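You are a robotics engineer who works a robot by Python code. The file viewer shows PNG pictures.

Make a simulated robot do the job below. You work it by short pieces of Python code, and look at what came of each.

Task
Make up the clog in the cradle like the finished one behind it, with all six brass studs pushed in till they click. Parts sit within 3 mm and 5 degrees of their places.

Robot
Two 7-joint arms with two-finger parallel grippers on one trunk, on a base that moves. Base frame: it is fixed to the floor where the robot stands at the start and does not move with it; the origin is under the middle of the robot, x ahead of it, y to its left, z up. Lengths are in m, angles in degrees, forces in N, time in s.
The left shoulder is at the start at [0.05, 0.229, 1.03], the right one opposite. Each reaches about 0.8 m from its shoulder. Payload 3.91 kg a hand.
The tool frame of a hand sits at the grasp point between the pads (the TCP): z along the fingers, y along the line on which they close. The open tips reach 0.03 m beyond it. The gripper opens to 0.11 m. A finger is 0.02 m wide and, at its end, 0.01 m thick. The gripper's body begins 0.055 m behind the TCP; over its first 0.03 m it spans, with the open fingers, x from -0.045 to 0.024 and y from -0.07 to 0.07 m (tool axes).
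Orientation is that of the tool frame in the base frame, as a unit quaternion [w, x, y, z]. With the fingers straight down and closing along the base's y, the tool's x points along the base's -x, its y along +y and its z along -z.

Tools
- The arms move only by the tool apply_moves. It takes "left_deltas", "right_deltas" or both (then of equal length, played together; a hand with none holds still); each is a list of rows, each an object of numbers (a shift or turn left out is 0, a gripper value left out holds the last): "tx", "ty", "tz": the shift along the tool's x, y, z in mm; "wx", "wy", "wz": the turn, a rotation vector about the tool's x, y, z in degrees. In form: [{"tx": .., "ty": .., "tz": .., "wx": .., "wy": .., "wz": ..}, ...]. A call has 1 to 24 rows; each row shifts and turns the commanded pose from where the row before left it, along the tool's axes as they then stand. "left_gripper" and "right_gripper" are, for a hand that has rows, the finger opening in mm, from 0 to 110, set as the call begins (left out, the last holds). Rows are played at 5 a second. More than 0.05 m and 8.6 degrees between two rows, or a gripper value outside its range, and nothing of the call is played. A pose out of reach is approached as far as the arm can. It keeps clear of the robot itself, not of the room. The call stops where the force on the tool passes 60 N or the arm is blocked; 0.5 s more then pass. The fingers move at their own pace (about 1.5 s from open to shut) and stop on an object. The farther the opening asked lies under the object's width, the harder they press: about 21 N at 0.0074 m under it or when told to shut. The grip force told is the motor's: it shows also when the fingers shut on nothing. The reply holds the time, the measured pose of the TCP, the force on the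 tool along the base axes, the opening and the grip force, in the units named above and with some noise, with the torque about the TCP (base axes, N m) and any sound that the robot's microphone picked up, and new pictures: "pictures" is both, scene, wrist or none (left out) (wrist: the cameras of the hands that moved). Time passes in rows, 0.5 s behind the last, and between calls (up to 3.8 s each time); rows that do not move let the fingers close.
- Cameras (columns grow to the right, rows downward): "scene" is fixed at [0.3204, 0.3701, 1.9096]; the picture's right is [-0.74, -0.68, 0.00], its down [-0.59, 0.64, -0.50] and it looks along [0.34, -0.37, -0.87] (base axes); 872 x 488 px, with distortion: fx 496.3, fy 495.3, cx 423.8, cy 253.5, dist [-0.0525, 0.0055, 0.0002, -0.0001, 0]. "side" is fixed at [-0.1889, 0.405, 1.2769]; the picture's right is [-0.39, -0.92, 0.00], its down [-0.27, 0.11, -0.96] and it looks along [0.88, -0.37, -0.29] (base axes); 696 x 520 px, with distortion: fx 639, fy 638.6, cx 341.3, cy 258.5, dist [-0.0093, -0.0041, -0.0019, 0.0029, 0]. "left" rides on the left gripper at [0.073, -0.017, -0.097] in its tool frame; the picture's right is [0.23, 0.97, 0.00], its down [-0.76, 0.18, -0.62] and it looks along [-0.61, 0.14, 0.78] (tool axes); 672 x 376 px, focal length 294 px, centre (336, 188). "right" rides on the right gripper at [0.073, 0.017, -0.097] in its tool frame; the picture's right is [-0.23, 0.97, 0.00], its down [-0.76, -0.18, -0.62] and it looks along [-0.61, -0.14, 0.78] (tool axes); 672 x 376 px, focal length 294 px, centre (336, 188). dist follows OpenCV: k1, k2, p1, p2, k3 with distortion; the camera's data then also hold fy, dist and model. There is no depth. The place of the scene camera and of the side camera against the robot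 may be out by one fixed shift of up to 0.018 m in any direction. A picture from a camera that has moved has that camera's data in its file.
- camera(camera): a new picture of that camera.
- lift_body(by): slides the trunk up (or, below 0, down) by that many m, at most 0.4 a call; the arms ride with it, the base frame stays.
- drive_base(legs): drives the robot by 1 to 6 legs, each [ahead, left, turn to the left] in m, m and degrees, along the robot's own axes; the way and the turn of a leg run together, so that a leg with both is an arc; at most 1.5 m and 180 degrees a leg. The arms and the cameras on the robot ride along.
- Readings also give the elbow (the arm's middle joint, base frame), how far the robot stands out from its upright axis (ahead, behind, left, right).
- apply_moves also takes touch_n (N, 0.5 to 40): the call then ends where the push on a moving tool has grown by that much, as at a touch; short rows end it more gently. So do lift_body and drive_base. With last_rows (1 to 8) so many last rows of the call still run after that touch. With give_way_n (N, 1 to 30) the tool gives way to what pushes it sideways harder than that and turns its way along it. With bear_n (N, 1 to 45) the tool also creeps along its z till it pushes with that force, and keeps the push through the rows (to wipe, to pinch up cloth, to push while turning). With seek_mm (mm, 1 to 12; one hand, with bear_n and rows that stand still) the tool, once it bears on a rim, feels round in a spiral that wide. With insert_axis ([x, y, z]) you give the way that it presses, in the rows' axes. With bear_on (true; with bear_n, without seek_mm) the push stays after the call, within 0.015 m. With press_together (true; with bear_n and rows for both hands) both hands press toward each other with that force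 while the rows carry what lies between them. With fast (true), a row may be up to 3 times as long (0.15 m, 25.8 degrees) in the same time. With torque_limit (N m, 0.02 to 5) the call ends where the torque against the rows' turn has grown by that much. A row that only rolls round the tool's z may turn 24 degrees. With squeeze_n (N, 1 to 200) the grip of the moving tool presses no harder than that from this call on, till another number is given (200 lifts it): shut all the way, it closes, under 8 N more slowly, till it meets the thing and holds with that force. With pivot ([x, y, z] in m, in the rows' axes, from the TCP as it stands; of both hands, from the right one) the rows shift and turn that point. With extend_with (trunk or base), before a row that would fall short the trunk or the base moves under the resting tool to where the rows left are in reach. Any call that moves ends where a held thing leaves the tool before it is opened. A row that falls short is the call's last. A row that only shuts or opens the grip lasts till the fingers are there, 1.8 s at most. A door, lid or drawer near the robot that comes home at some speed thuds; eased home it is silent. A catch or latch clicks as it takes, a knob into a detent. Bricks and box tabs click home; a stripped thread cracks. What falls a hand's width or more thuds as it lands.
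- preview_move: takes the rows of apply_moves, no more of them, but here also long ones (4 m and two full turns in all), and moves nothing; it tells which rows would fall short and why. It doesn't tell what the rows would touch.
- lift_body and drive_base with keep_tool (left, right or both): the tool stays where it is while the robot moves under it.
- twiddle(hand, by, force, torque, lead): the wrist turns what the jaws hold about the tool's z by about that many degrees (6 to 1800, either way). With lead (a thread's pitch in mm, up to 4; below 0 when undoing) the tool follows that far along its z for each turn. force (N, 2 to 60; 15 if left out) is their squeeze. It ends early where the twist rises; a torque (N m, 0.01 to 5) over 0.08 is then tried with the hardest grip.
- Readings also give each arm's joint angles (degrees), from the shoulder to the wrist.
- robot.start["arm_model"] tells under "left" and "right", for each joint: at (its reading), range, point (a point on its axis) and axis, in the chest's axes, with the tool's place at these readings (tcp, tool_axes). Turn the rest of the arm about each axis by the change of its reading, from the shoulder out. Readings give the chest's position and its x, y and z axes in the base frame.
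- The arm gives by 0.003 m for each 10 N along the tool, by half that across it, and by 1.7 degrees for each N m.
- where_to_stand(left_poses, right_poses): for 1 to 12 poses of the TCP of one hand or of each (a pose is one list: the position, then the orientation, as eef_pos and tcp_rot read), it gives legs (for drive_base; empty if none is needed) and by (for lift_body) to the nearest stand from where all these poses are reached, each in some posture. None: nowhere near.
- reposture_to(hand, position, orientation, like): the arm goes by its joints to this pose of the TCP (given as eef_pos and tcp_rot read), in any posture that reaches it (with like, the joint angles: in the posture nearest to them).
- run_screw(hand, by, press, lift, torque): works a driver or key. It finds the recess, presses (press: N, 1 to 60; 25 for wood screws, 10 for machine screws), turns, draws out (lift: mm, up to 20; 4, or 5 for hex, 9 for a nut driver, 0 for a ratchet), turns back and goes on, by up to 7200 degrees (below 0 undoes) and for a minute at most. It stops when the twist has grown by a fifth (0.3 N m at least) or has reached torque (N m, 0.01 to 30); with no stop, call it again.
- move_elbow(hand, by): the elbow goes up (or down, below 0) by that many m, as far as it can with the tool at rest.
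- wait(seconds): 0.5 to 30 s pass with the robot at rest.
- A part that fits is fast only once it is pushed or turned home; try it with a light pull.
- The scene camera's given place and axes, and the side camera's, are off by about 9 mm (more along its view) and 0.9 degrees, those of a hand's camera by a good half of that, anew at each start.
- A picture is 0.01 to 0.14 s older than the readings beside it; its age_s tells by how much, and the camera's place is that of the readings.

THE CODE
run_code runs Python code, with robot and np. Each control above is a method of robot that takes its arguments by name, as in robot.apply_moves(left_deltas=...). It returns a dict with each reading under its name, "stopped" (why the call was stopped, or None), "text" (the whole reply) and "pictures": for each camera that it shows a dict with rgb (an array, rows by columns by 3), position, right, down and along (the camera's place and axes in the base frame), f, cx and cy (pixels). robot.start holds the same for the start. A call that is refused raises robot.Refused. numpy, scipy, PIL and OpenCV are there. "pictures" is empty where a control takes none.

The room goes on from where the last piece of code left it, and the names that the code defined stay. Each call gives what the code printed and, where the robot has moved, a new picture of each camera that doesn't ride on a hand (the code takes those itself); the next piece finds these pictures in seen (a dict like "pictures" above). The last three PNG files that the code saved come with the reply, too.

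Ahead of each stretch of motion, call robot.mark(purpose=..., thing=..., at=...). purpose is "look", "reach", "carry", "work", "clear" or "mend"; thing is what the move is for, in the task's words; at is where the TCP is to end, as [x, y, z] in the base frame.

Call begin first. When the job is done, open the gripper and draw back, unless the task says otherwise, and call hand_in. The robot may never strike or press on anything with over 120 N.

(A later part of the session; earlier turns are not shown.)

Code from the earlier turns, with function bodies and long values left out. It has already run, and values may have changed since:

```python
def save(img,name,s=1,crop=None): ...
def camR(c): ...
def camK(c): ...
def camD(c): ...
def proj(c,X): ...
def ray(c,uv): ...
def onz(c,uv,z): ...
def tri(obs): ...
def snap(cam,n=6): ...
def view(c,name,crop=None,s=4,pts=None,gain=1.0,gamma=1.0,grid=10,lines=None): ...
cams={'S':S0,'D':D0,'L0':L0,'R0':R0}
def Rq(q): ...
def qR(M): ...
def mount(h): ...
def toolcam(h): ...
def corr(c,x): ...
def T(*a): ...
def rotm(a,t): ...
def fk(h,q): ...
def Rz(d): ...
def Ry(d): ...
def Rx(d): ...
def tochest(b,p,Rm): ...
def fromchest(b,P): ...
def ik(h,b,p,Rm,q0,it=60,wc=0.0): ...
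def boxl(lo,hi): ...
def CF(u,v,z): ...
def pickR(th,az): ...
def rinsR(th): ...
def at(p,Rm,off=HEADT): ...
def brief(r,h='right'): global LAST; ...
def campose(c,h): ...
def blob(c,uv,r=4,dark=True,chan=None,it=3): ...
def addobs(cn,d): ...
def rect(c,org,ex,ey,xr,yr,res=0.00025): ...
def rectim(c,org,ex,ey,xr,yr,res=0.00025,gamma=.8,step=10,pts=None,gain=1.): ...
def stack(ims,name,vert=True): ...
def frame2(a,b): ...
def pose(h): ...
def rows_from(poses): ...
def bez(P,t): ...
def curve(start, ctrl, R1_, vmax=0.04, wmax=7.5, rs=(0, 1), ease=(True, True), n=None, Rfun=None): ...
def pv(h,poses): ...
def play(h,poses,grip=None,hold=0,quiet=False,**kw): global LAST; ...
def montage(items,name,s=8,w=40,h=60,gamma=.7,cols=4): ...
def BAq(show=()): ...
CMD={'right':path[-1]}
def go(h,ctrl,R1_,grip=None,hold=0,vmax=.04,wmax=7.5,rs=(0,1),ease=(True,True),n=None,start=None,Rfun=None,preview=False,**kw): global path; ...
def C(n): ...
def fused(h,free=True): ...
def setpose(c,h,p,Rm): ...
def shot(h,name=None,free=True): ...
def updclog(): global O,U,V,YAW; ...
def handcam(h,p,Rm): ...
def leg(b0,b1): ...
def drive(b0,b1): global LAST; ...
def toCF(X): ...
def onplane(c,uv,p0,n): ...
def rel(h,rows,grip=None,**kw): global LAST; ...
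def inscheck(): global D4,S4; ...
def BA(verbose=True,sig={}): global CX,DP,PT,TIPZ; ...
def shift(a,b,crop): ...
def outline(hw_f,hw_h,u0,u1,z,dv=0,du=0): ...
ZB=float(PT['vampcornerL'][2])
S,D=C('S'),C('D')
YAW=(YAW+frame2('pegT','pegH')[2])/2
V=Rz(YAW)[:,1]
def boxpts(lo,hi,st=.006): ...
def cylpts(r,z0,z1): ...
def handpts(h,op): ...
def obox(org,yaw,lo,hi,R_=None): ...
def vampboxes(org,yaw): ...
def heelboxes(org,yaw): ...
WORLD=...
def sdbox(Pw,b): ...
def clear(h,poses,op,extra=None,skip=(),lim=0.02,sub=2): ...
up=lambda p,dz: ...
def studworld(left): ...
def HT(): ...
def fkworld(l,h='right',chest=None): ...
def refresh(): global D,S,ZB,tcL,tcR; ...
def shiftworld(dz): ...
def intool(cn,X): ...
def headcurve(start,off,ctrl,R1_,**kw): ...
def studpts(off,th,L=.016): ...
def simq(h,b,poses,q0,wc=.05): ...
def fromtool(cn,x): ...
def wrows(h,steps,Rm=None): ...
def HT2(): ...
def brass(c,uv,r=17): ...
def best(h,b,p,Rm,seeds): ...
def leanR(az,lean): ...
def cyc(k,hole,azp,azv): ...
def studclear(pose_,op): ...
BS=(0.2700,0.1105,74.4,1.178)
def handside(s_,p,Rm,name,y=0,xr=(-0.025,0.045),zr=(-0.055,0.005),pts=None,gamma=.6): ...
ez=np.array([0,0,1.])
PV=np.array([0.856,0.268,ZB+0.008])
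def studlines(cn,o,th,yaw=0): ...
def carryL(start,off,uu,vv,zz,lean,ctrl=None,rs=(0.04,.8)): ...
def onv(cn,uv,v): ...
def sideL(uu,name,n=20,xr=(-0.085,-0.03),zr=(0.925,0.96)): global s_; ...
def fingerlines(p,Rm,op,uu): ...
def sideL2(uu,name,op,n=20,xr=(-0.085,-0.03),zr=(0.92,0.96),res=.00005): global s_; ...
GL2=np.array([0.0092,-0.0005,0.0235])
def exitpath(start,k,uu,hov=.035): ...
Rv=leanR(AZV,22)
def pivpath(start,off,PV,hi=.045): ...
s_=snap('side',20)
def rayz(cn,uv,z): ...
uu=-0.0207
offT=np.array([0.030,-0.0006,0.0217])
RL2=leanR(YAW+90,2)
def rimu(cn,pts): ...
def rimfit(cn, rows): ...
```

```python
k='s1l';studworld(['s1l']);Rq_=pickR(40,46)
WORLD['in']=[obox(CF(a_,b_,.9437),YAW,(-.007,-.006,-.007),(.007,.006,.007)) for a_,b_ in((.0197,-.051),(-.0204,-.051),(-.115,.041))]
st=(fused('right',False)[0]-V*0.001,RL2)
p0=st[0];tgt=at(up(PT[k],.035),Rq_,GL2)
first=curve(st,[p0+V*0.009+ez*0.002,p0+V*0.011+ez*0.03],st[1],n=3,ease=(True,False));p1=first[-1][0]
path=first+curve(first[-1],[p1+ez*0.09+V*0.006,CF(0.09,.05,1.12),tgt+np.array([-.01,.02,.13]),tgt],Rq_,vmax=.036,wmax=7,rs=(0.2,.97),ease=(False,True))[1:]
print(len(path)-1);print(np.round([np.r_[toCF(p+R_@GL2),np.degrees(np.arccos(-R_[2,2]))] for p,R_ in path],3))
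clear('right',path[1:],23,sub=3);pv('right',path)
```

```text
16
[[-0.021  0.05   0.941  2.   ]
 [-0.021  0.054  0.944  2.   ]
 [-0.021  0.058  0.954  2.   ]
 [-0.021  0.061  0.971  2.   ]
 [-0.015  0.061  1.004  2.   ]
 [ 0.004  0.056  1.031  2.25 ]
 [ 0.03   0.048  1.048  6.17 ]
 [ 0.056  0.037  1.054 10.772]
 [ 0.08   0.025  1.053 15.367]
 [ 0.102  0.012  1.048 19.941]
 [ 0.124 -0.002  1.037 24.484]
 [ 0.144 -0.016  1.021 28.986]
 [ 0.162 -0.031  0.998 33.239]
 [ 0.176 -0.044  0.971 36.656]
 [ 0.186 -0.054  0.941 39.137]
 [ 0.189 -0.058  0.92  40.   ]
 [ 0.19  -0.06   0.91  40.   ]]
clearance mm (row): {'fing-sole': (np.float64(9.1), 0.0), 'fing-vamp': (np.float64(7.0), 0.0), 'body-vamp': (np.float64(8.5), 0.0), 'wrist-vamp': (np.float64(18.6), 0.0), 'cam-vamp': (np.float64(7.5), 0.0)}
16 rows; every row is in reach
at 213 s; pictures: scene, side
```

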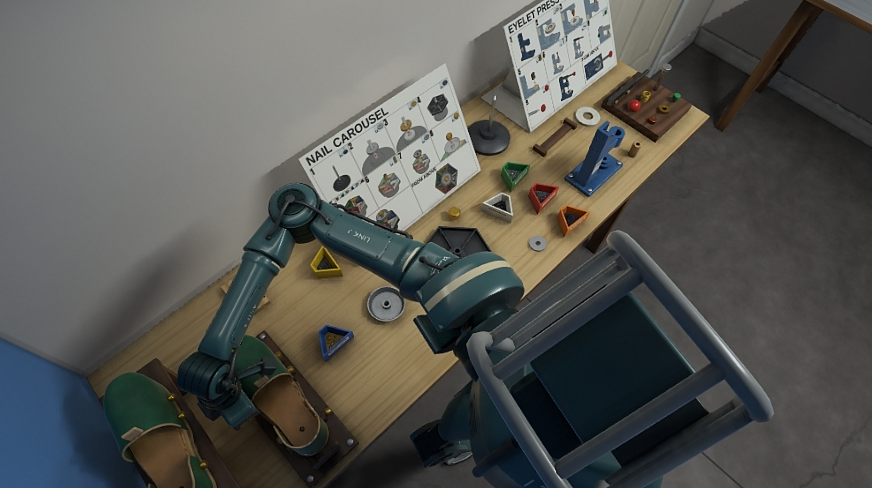

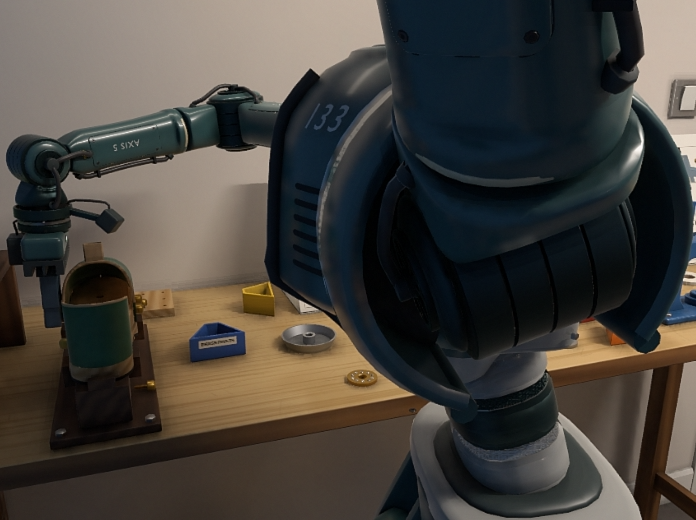

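```python
robot.mark(purpose='clear',thing='fifth brass stud',at=[round(float(x),4) for x in path[3][0]])
r=rel('right',[dict(tx=0)],grip=24)
if 'heard' not in r:
    robot.mark(purpose='reach',thing='sixth brass stud',at=[round(float(x),4) for x in at(PT[k],Rq_,GL2)])
    r=play('right',path);CMD['right']=path[-1]
    c=shot('right','h_s1l',False)
    pts=[proj(C('h_s1l'),PT[j])[0] for j in('s1l',)];print(np.round(pts,1))
    view(c,'a.png',(240,0,420,150),s=6,grid=10,pts=pts)
    s_=snap('side',24);SIDE2=s_
    im=rectim(dict(D,rgb=s_['rgb']),CF(uu,0,0),-V,[0,0,1],(-0.07,0.065),(0.905,0.975),res=0.0001,step=5,gamma=.6);im.save('b.png')
```

```text
t 213.5 stopped: None | pos [0.7075 0.4608 0.9632] CF [-0.0217  0.059   0.9632]
   F [-0.1, -0.5, 0.6] T [0.02, 0.01, -0.01] open 0.0245 grip 0.0 q [92.4, 63.6, -98.7, 102.8, -91.1, 81.5, -153.0]
   {'chest position': [0.2705, 0.1117, 1.1856]}
t 217.1 stopped: None | pos [0.9068 0.3199 0.9336] err mm [ 1.7 -2.4 -0.7] rot err [-0.14 -0.07  0.08]
   F [-0.1, 0.1, 0.2] T [0.01, -0.01, -0.01] open 0.0245 grip 0.1 q [90.5, 105.3, -110.4, 115.5, -134.4, 45.1, -121.2] elbow [0.7792, -0.0482, 1.1733]
   {"right joints allow a turn about the tool's z of": [340.0, -50.0], 'chest position': [0.2714, 0.1119, 1.182]}
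[[316.  74.]]
at 217 s; pictures: scene, side, a.png, b.png
```

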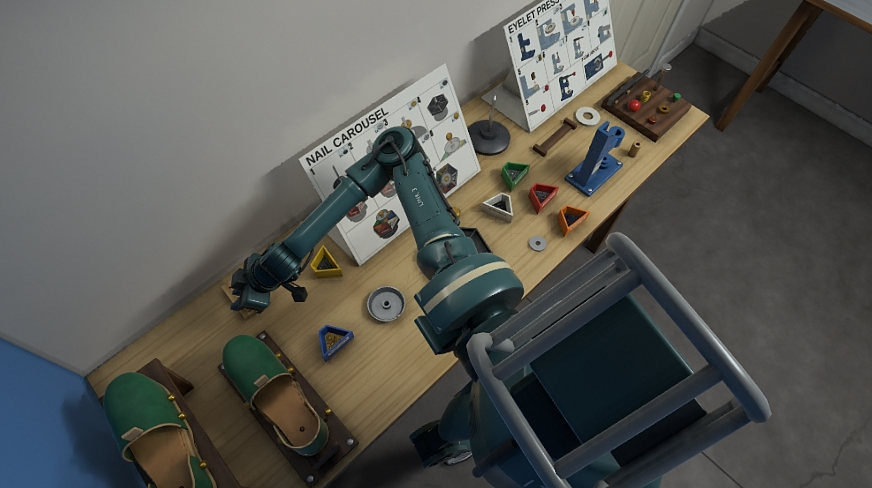

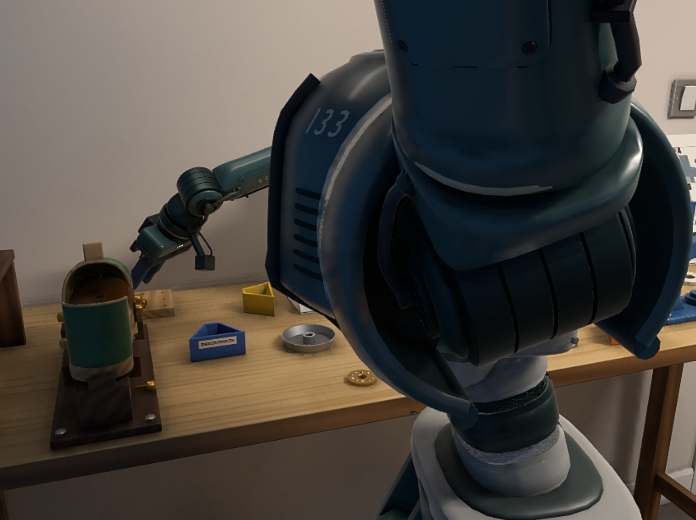

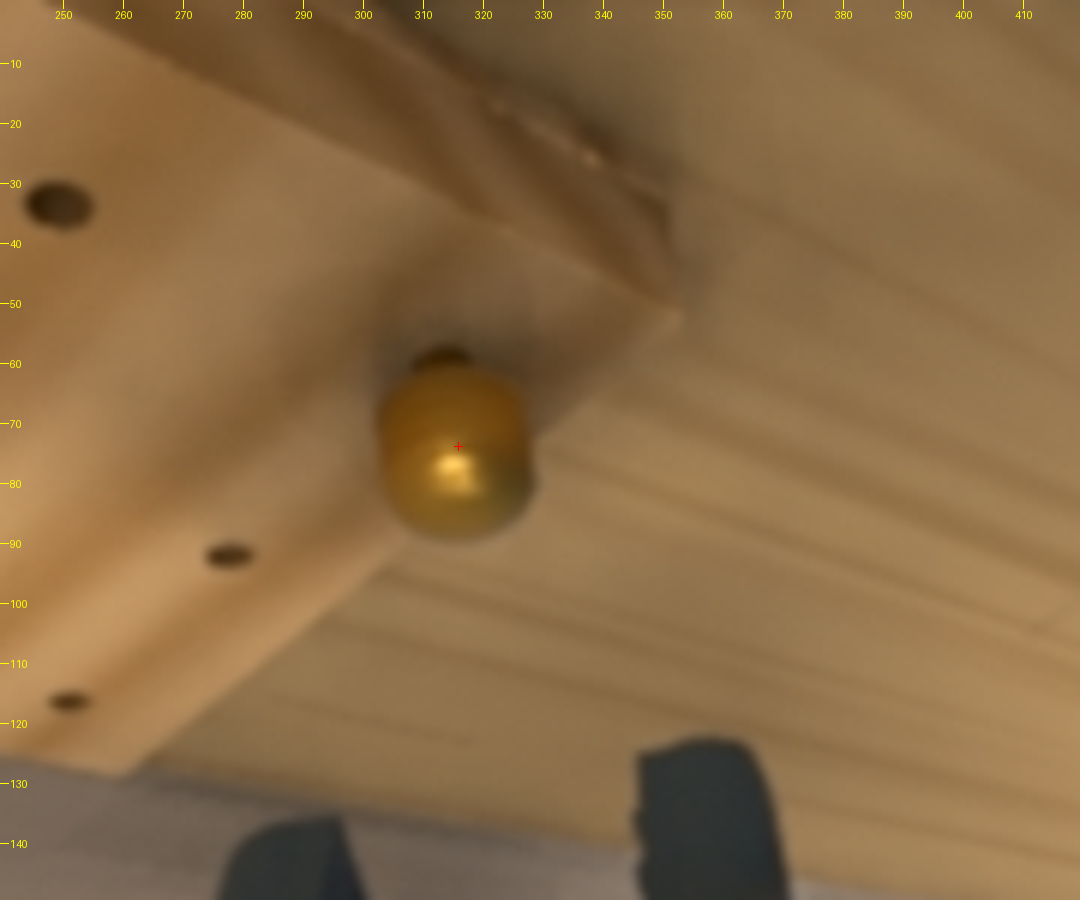

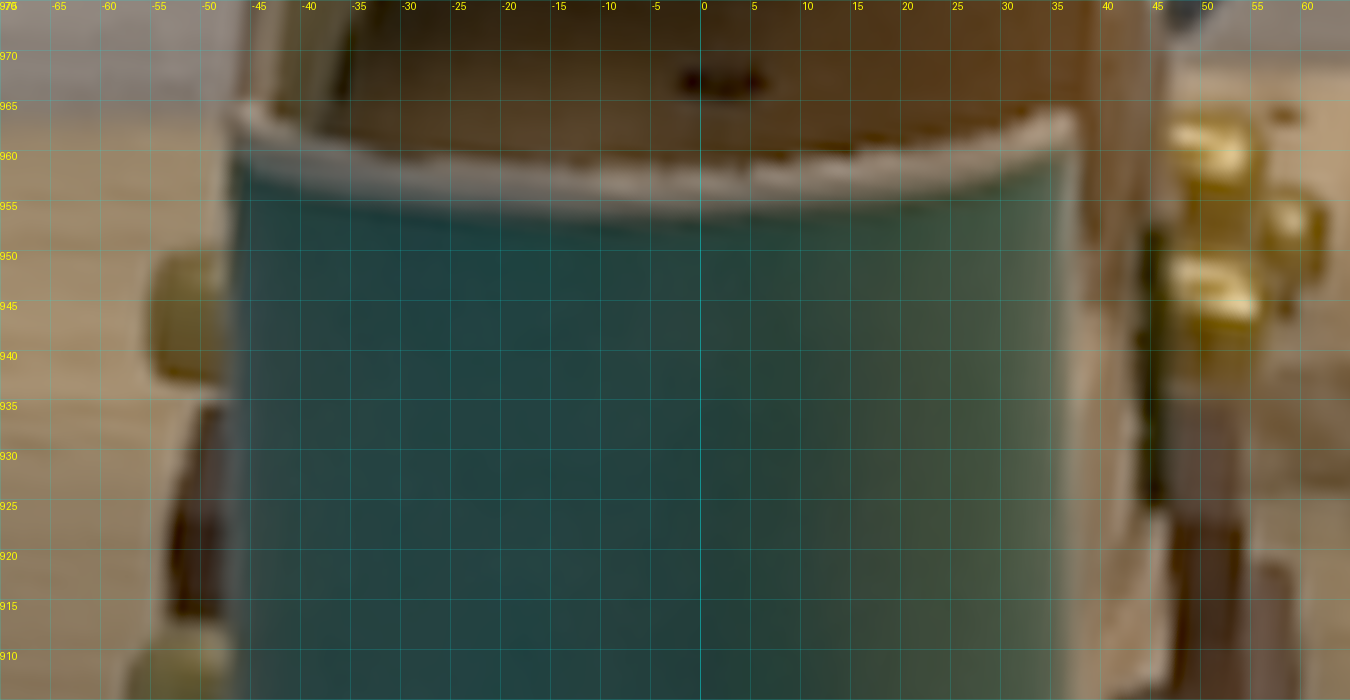

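```python
addobs('h_s1l',{'s1l':(315.4,74.8)})
BAq(('s1l',));refresh()
x=intool('h_s1l',PT['s1l']);Rn=fused('right',False)[1];d=Rn@(x-GL2+np.array([0.0005,-0.001,0]));print(x,d)
p0=CMD['right'][0]
r=go('right',[p0+np.array([d[0],d[1],-0.01]),p0+d],Rq_,n=6,ease=(True,True),hold=1)
c=shot('right','g_s1l',False)
tp=proj(C('g_s1l'),fromtool('g_s1l',GL2))[0];print(tp,intool('g_s1l',PT['s1l']))
view(c,'a.png',(260,90,400,190),s=7,grid=10,pts=[tp])
```

```text
scene [-8.32  0.31  9.73] [ 0.93 -0.04  0.49] sd [2.67 3.87 1.18] [0.18 0.12 0.07]
side [-11.54   4.94   8.83] [ 0.19  0.07 -0.03] sd [1.46 2.1  0.95] [0.1  0.07 0.08]
left [-0.73  3.65  5.48] [0.35 0.48 0.3 ] sd [0.33 0.61 0.7 ] [0.09 0.09 0.09]
right [  4.97   1.59 -10.82] [ 0.43 -0.43  0.3 ] sd [0.22 0.59 0.55] [0.08 0.06 0.05]
tipz 0.02776 0.00078 cost 56.8 [[0.0, -0.1], [0.5, 0.0], [-0.3, 0.0], [-0.2, -0.2]] [[-0.0, 0.1], [0.2, -0.4], [-0.1, 1.3], [0.1, -1.0], [0.1, 0.1], [0.4, 0.3], [-1.1, 0.1], [-0.2, 0.2], [0.3, -0.3], [0.5, 0.0], [-0.7, 0.2]] [[1.1, -0.0], [0.3, -0.2], [-0.1, -0.8], [-0.5, -0.9]]
s1l [0.9111 0.3277 0.8753] [0.5 0.4 0.6] {'S': [0.1, 0.1], 'D': [-0.2, -0.1], 'R1': [-0.2, -0.1], 'L1': [0.0, -0.1], 'R13': [-0.1, -0.3], 'R20': [-0.1, -0.3], 'R21': [0.3, 0.2], 'R23': [0.0, 0.0], 'h_s1r': [-0.2, 0.1], 'h_s2l': [-0.1, 0.1], 'h_s1l': [0.0, -0.1]}
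[0.0301 0.0019 0.05  ] [-0.0006  0.0014 -0.034 ]
t 218.6 stopped: None | pos [0.9035 0.3225 0.9008] err mm [-1.1 -1.2  0.6] rot err [-0.12 -0.02  0.03]
   F [0.1, -0.1, 0.7] T [0.03, 0.0, 0.0] open 0.0245 grip 0.1 q [88.5, 102.1, -115.3, 113.2, -141.3, 40.9, -113.4] elbow [0.7855, -0.0352, 1.1723]
   {"right joints allow a turn about the tool's z of": [300.0, -60.0], 'chest position': [0.2714, 0.1119, 1.182]}
[318.9058 135.3269] [ 0.0088 -0.0022  0.0259]
at 219 s; pictures: scene, side, a.png
```

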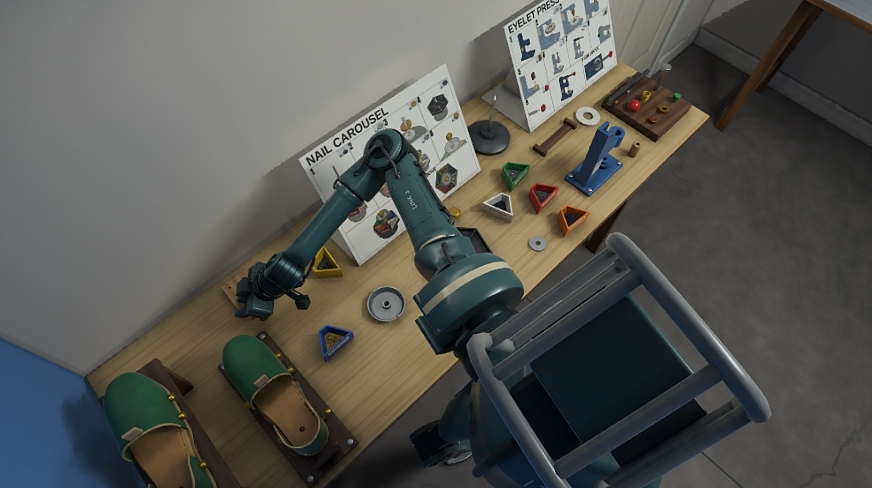

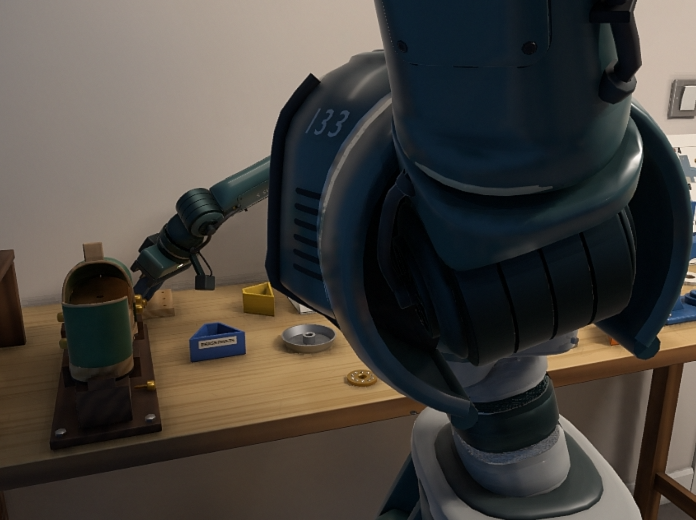

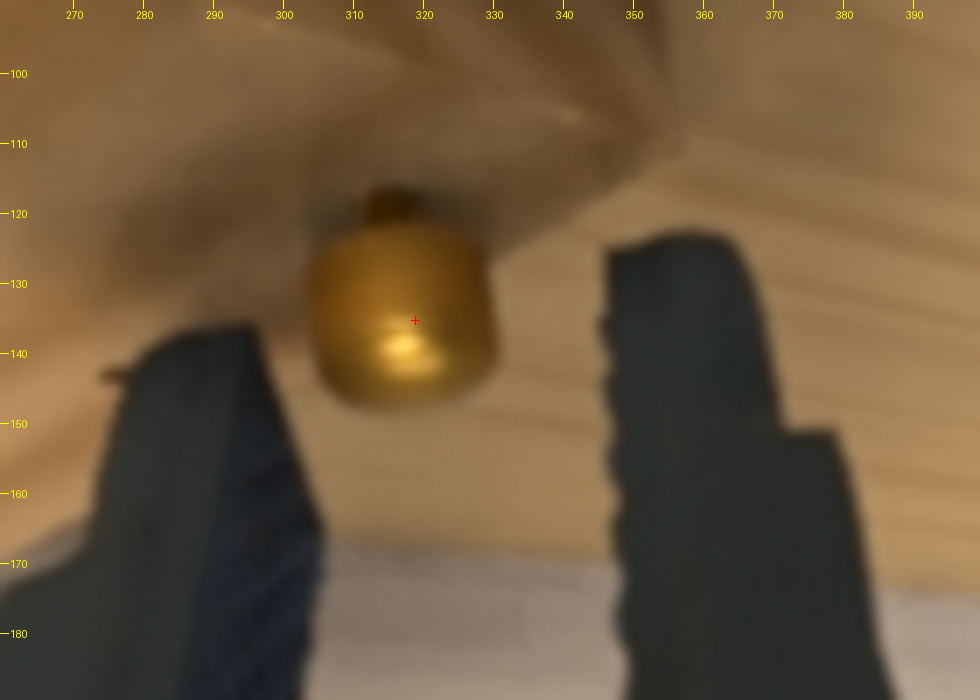

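```python
p0=CMD['right'][0]
r=go('right',[p0+Rq_@np.array([0.0,-0.001,0.0014])],Rq_,n=1,grip=0,hold=4,squeeze_n=8)
c=shot('right','g_s1l2',False)
print(intool('g_s1l2',PT['s1l']))
view(c,'a.png',(260,90,400,190),s=7,grid=10,pts=[tp])
```

```text
t 220.0 stopped: None | pos [0.904  0.323  0.8998] err mm [-1.9 -0.6  0.7] rot err [-0.21 -0.1   0.09]
   F [-0.8, -0.1, -0.3] T [0.0, 0.03, -0.03] open 0.0129 grip 6.7 q [88.4, 102.1, -115.3, 113.0, -141.4, 40.6, -113.3] elbow [0.7855, -0.0352, 1.1723]
   {"right joints allow a turn about the tool's z of": [300.0, -60.0], 'chest position': [0.2714, 0.1119, 1.182]}
[ 0.0091 -0.0015  0.0248]
at 220 s; pictures: scene, side, a.png
```

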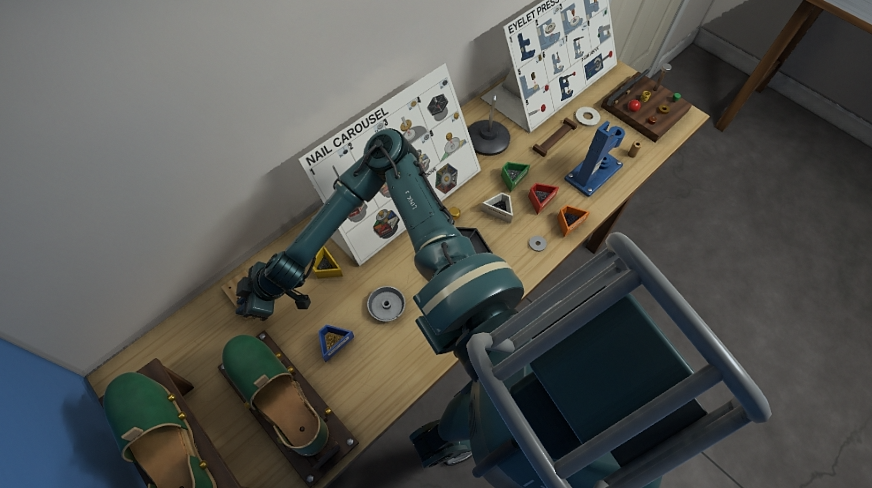

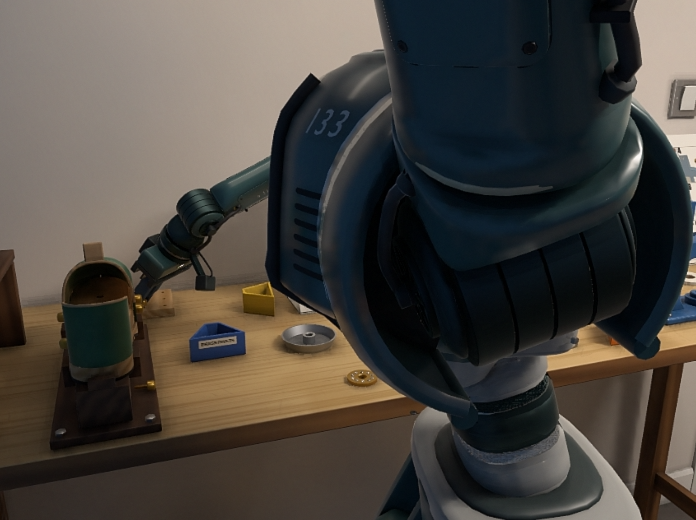

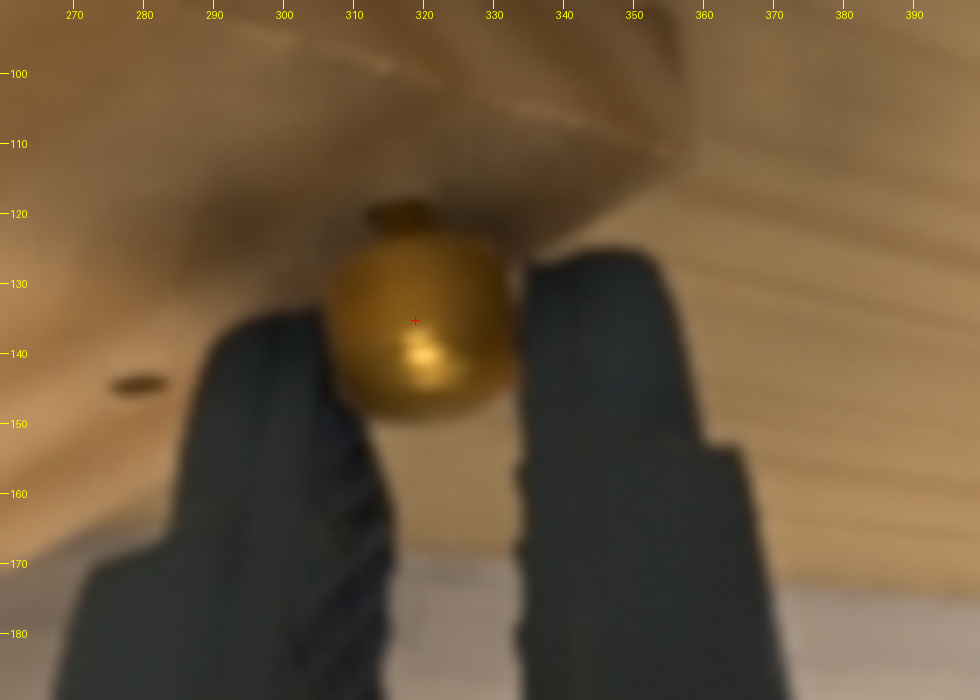

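```python
off=np.array([0.0087,-0.0005,0.0244])
CMD['right']=(fused('right',False)[0],Rq_)
pa,dr=pivpath(CMD['right'],off,PV,.045);studworld([])
WORLD.pop('studs',None)
clear('right',pa[3:],13,extra=studpts(off,40));clear('right',dr,13)
robot.mark(purpose='work',thing='sixth brass stud, tip it over on the bench so that it lies across the fingers',at=[round(float(x),4) for x in dr[-1][0]])
path=pa+dr[1:]
r=play('right',path);CMD['right']=path[-1]
if not r['stopped']:
    r=rel('right',wrows('right',[(0,0,-1)]*8,Rv),touch_n=4)
c=shot('right','p6c',False)
s_=snap('side',20);p,Rm=fused('right',False);print('head z',(p+Rm@off)[2]-ZB)
view(c,'b.png',(280,85,360,165),s=11,grid=10,gamma=.7)
handside(s_,p,Rm,'c.png',pts=[(off[0],-off[2]),(off[0]+.021,-off[2])])
```

```text
clearance mm (row): {'load-bench': (np.float64(4.1), 7.0), 'load-block': (np.float64(6.9), 0.0)}
clearance mm (row): {'fing-bench': (np.float64(5.6), 8.0), 'fing-block': (np.float64(11.4), 8.0)}
t 223.9 stopped: None | pos [0.8569 0.2683 0.8865] err mm [2.  0.8 0.8] rot err [-0.08 -0.1   0.05]
   F [-0.5, -0.2, 0.4] T [0.02, -0.02, -0.02] open 0.013 grip 7.8 q [86.7, 107.3, -111.9, 118.0, -119.1, 51.4, -132.2] elbow [0.7737, -0.0579, 1.1796]
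   {"right joints allow a turn about the tool's z of": [340.0, -40.0], 'chest position': [0.2718, 0.1106, 1.1833]}
t 225.7 stopped: stopped in row 6 (right hand): the force on the tool changed by as much as was asked; the commanded pose now lies on the row's line, as far along as the tool got | pos [0.8568 0.2673 0.8816] CF [ 0.1403 -0.124   0.8816]
   F [0.2, -0.3, 0.0] T [-0.02, -0.01, -0.04] open 0.0129 grip 7.5 q [86.3, 107.0, -112.2, 117.8, -119.5, 50.8, -131.7]
   {'chest position': [0.2718, 0.1105, 1.1832]}
head z 0.00490568320348872
at 226 s; pictures: scene, side, b.png, c.png
```

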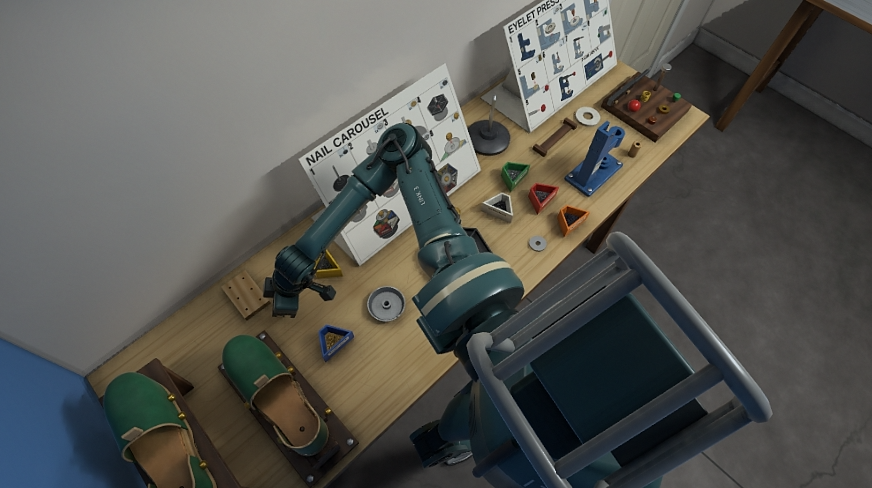

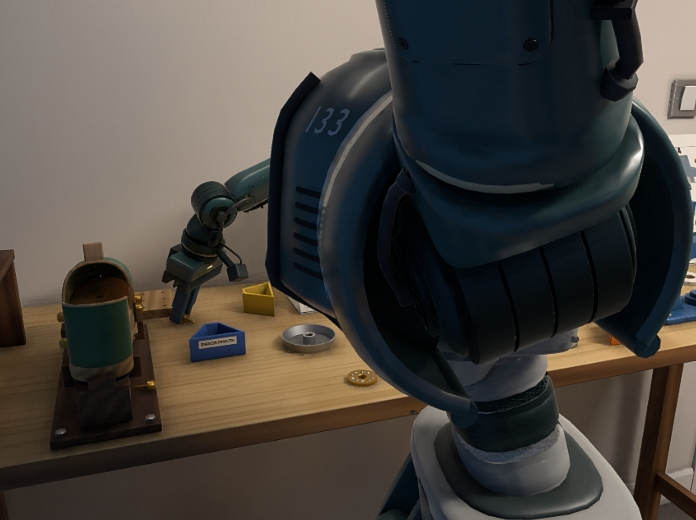

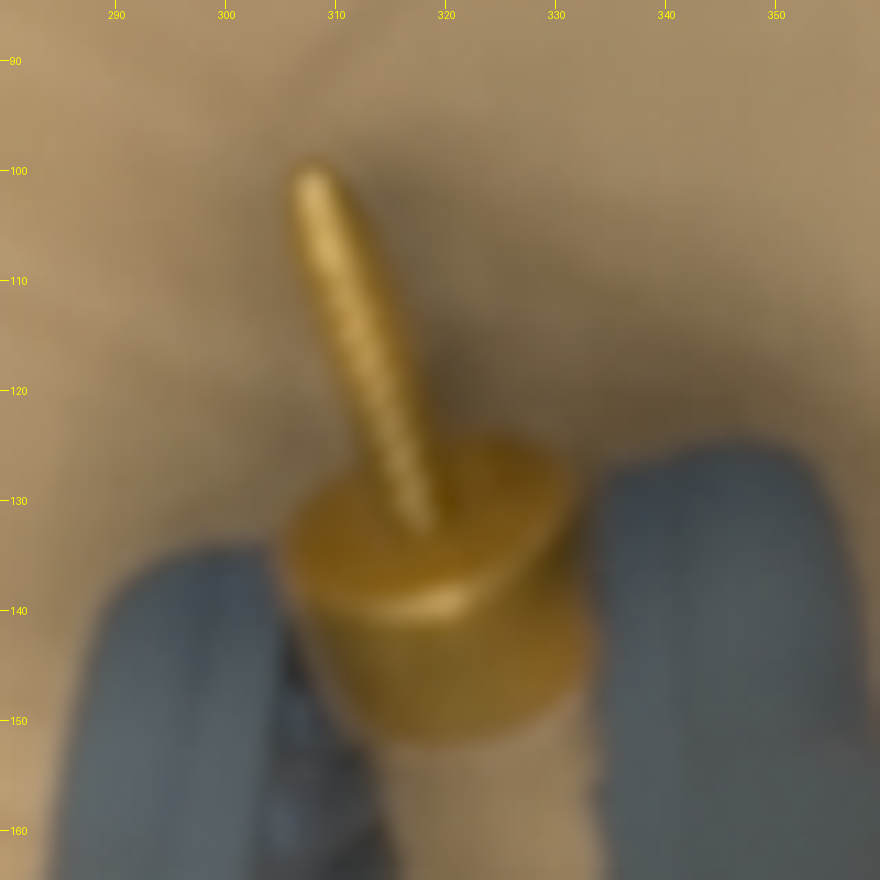

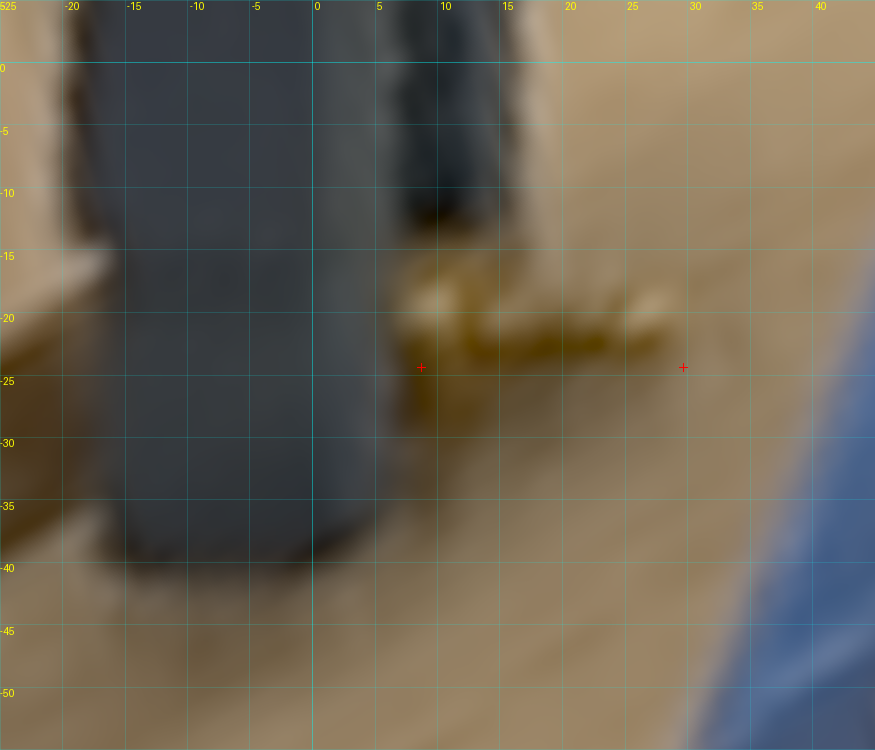

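```python
print('face',rayz('p6c',(318.8,131.8),.0226),'tip',rayz('p6c',(307.7,99.3),.0214))
off=np.array([0.0068,-0.0002,0.0227]);offT=np.array([0.029,-0.0006,0.0212])
uu=0.0189;vv=0.0452+0.004+0.0228;zz=0.9432
RL3=leanR(YAW+90,3)
WORLD['in']=[obox(CF(a_,b_,.9437),YAW,(-.007,-.006,-.007),(.007,.006,.007)) for a_,b_ in((.0197,-.051),(-.0204,-.051),(-.115,.041),(-.021,.05))]
CMD['right']=(fused('right',False)[0]-ez*0.0005,Rv)
h0=CMD['right'][0]+Rv@off
path=headcurve(CMD['right'],off,[up(h0,.12),h0+np.array([-.005,.05,.22]),CF(uu+.04,vv+.015,1.10),CF(uu,vv+.001,zz+.09),CF(uu,vv,zz)],RL3,vmax=.032,wmax=7,rs=(0.04,.88),ease=(True,True))
print(len(path)-1);print(np.round([np.r_[toCF(p+R_@off),np.degrees(np.arccos(-R_[2,2]))] for p,R_ in path[5:]],3))
clear('right',path[1:],13,extra=studpts(off,94,.0165),sub=3);pv('right',path+[(path[-1][0]-V*0.012,RL3),(path[-1][0]-V*0.024,RL3)])
o=simq('right',BS,path,LAST['right_joint angles']);print([np.round(x[0]).astype(int).tolist() for x in o[::2]])
```

```text
face [0.0116 0.0001 0.0226] tip [ 0.029  -0.0004  0.0214]
16
[[ 0.133 -0.095  0.976 18.845]
 [ 0.126 -0.077  1.001 17.346]
 [ 0.117 -0.057  1.022 15.637]
 [ 0.106 -0.033  1.039 13.738]
 [ 0.092 -0.007  1.05  11.661]
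 [ 0.075  0.019  1.054  9.414]
 [ 0.057  0.044  1.048  7.061]
 [ 0.04   0.062  1.03   4.889]
 [ 0.027  0.071  1.003  3.355]
 [ 0.021  0.072  0.973  3.   ]
 [ 0.019  0.072  0.953  3.   ]
 [ 0.019  0.072  0.943  3.   ]]
clearance mm (row): {'fing-bench': (np.float64(10.3), 0.0), 'fing-block': (np.float64(11.5), 0.0), 'load-bench': (np.float64(8.3), 0.0), 'load-vamp': (np.float64(4.6), 15.0), 'body-model': (np.float64(16.0), 15.0), 'load-sole': (np.float64(8.6), 15.0), 'body-mstud': (np.float64(8.1), 14.666666666666666), 'body-vamp': (np.float64(18.4), 15.0)}
18 rows; every row is in reach
[[84, 108, -110, 118, -119, 50, -132], [81, 109, -102, 120, -114, 54, -135], [81, 109, -89, 120, -104, 66, -143], [82, 102, -78, 117, -97, 79, -148], [84, 90, -71, 110, -93, 91, -151], [87, 77, -70, 101, -93, 99, -156], [87, 67, -75, 95, -92, 98, -160], [83, 64, -80, 94, -93, 91, -162], [82, 64, -83, 94, -95, 87, -161]]
at 226 s; pictures: scene, side
```

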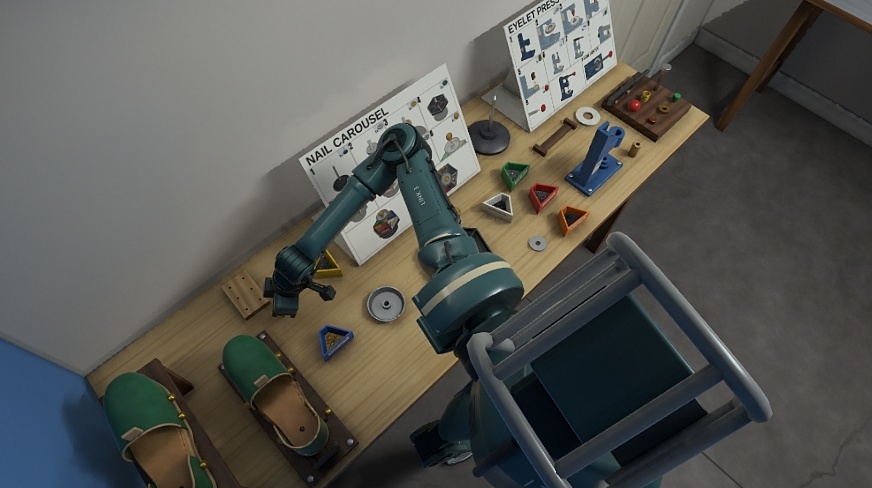

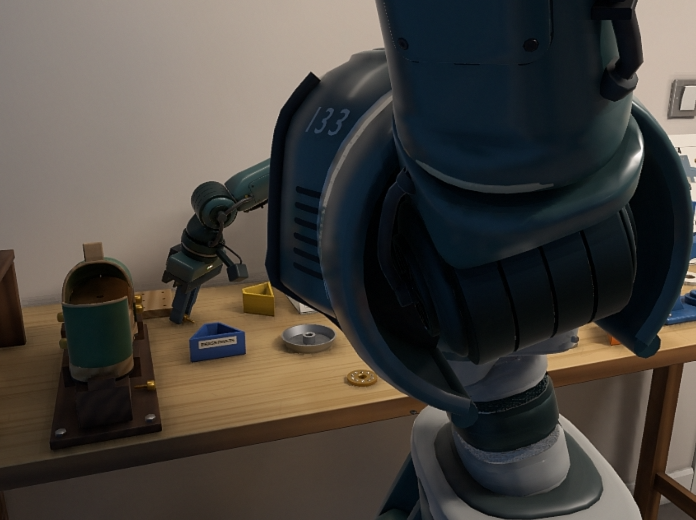

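```python
path=headcurve(CMD['right'],off,[up(h0,.12),h0+np.array([-.005,.05,.22]),CF(uu+.04,vv+.018,1.10),CF(uu,vv+.005,zz+.09),CF(uu,vv,zz)],RL3,vmax=.032,wmax=7,rs=(0.04,.88),ease=(True,True))
clear('right',path[8:],13,extra=studpts(off,94,.0165),sub=3)
robot.mark(purpose='carry',thing='sixth brass stud, to the front left hole of the vamp',at=[round(float(x),4) for x in at(CF(uu,.0505,.9437),RL3,off)])
r=play('right',path,grip=0,squeeze_n=200,hold=1);CMD['right']=path[-1] if not r['stopped'] else pose('right')
c=shot('right','i6',False)
view(c,'a.png',s=1.8,grid=50,gamma=.8)
sideL2(uu,'b.png',12.5,n=30,xr=(-0.095,-0.04),zr=(0.92,0.965))
im=rectim(dict(D,rgb=s_['rgb']),CF(uu,0,0),-V,[0,0,1],(-0.075,0.06),(0.92,0.965),res=0.0001,step=5,gamma=.6);im.save('c.png')
```

```text
clearance mm (row): {'load-vamp': (np.float64(4.6), 8.0), 'body-model': (np.float64(16.0), 8.0), 'load-sole': (np.float64(8.6), 8.0), 'body-mstud': (np.float64(7.9), 7.666666666666667), 'body-vamp': (np.float64(18.4), 8.0)}
t 229.3 stopped: None | pos [0.7488 0.4773 0.97  ] err mm [-0.3  0.7  3.8] rot err [ 0.03 -0.25  0.11]
   F [0.2, 0.5, -0.3] T [0.0, 0.0, 0.01] open 0.0122 grip 21.4 q [85.3, 63.3, -88.5, 94.4, -93.5, 84.7, -161.1] elbow [0.8044, 0.1721, 1.175]
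   {"right joints allow a turn about the tool's z of": [330.0, -10.0], 'chest position': [0.2703, 0.1111, 1.1852]}
at 229 s; pictures: scene, side, a.png, b.png, c.png
```

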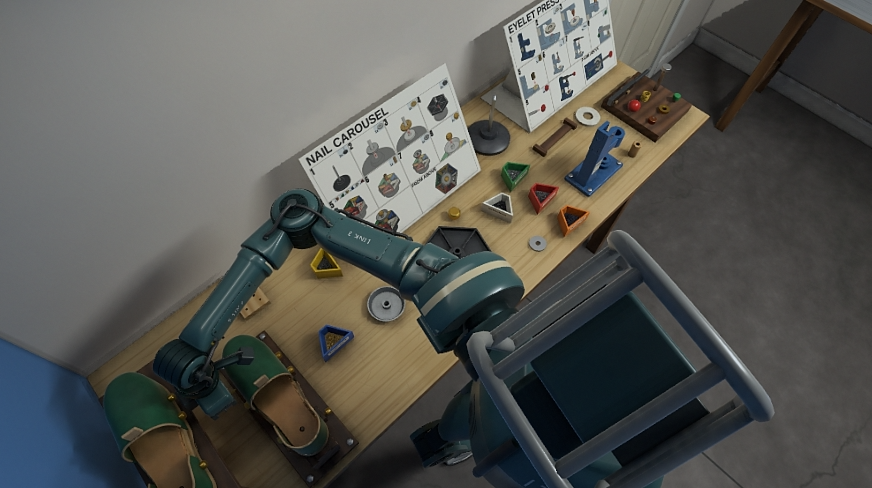

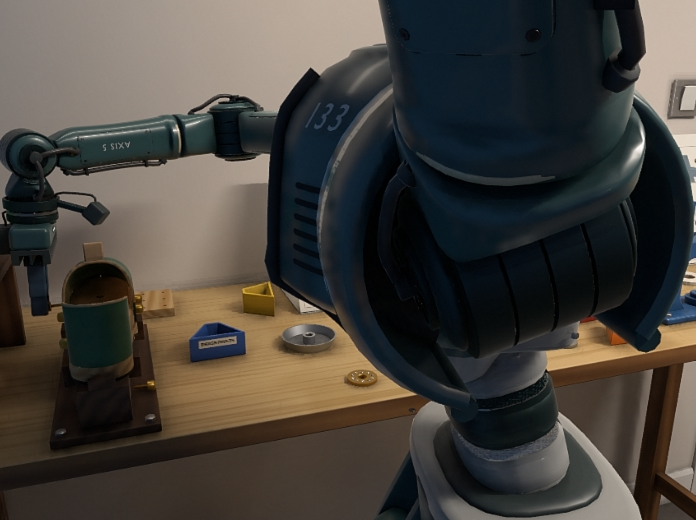

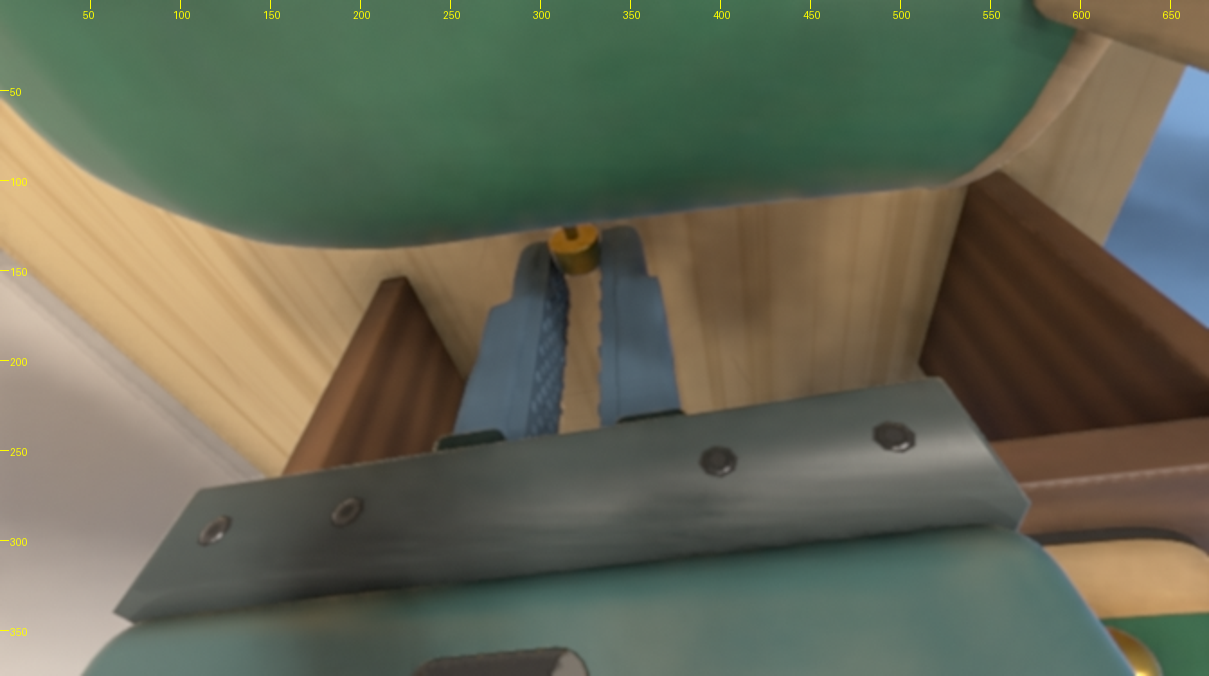

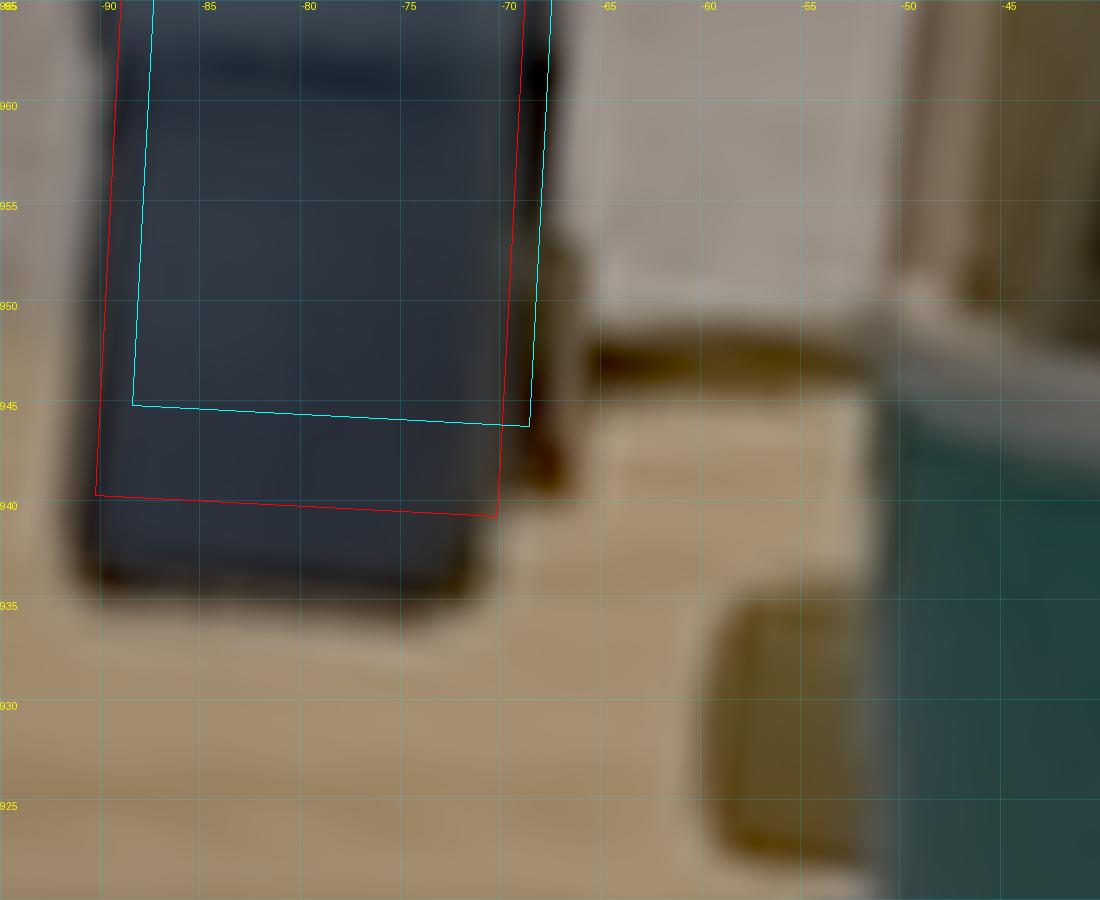

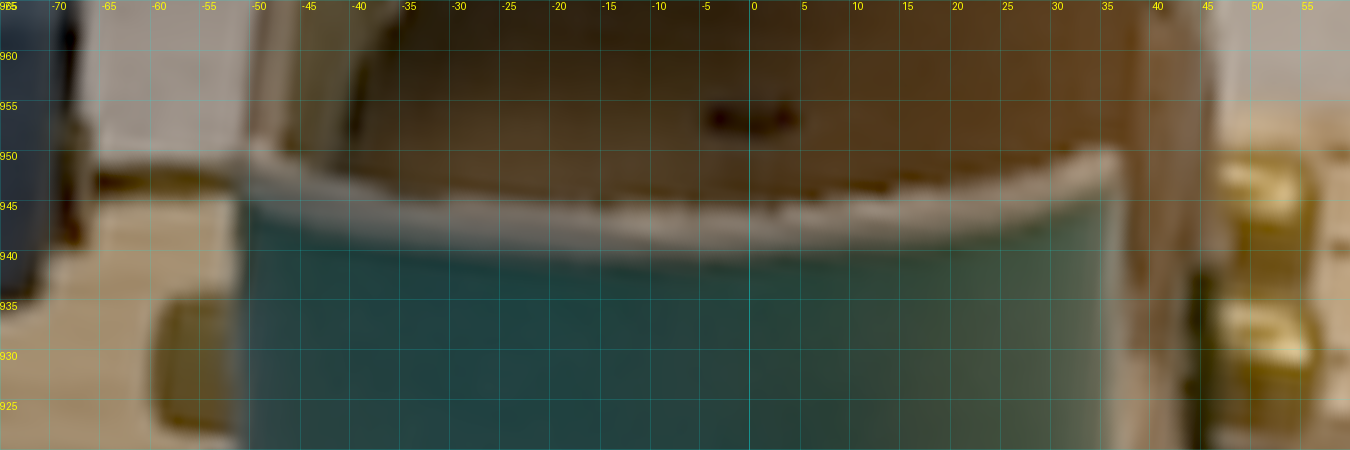

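```python
r=rel('right',wrows('right',[(0.1,-0.4,-0.9),(0,-0.4,-0.6)],RL3)+[dict(tx=0)]*2)
c=shot('right','i6b',False)
sideL2(uu,'b.png',12.5,n=30,xr=(-0.095,-0.04),zr=(0.92,0.965))
im=rectim(dict(D,rgb=SIDE2['rgb']),CF(-0.0431,0,0),-V,[0,0,1],(-0.055,0.015),(0.965,1.055),res=0.0001,step=5,gamma=.6);im.save('a.png')
im=rectim(C('i6b'),CF(-0.0431,0,0),-V,[0,0,1],(-0.055,0.015),(0.965,1.055),res=0.0001,step=5,gamma=.8);im.save('c.png')
```

```text
t 230.2 stopped: None | pos [0.7472 0.4755 0.966 ] CF [0.0169 0.0764 0.966 ]
   F [-0.5, -0.5, -0.6] T [-0.02, -0.02, 0.03] open 0.0122 grip 21.5 q [84.9, 63.5, -88.6, 94.6, -93.7, 84.2, -161.0]
   {'chest position': [0.2703, 0.1111, 1.1852]}
at 230 s; pictures: scene, side, b.png, a.png, c.png
```

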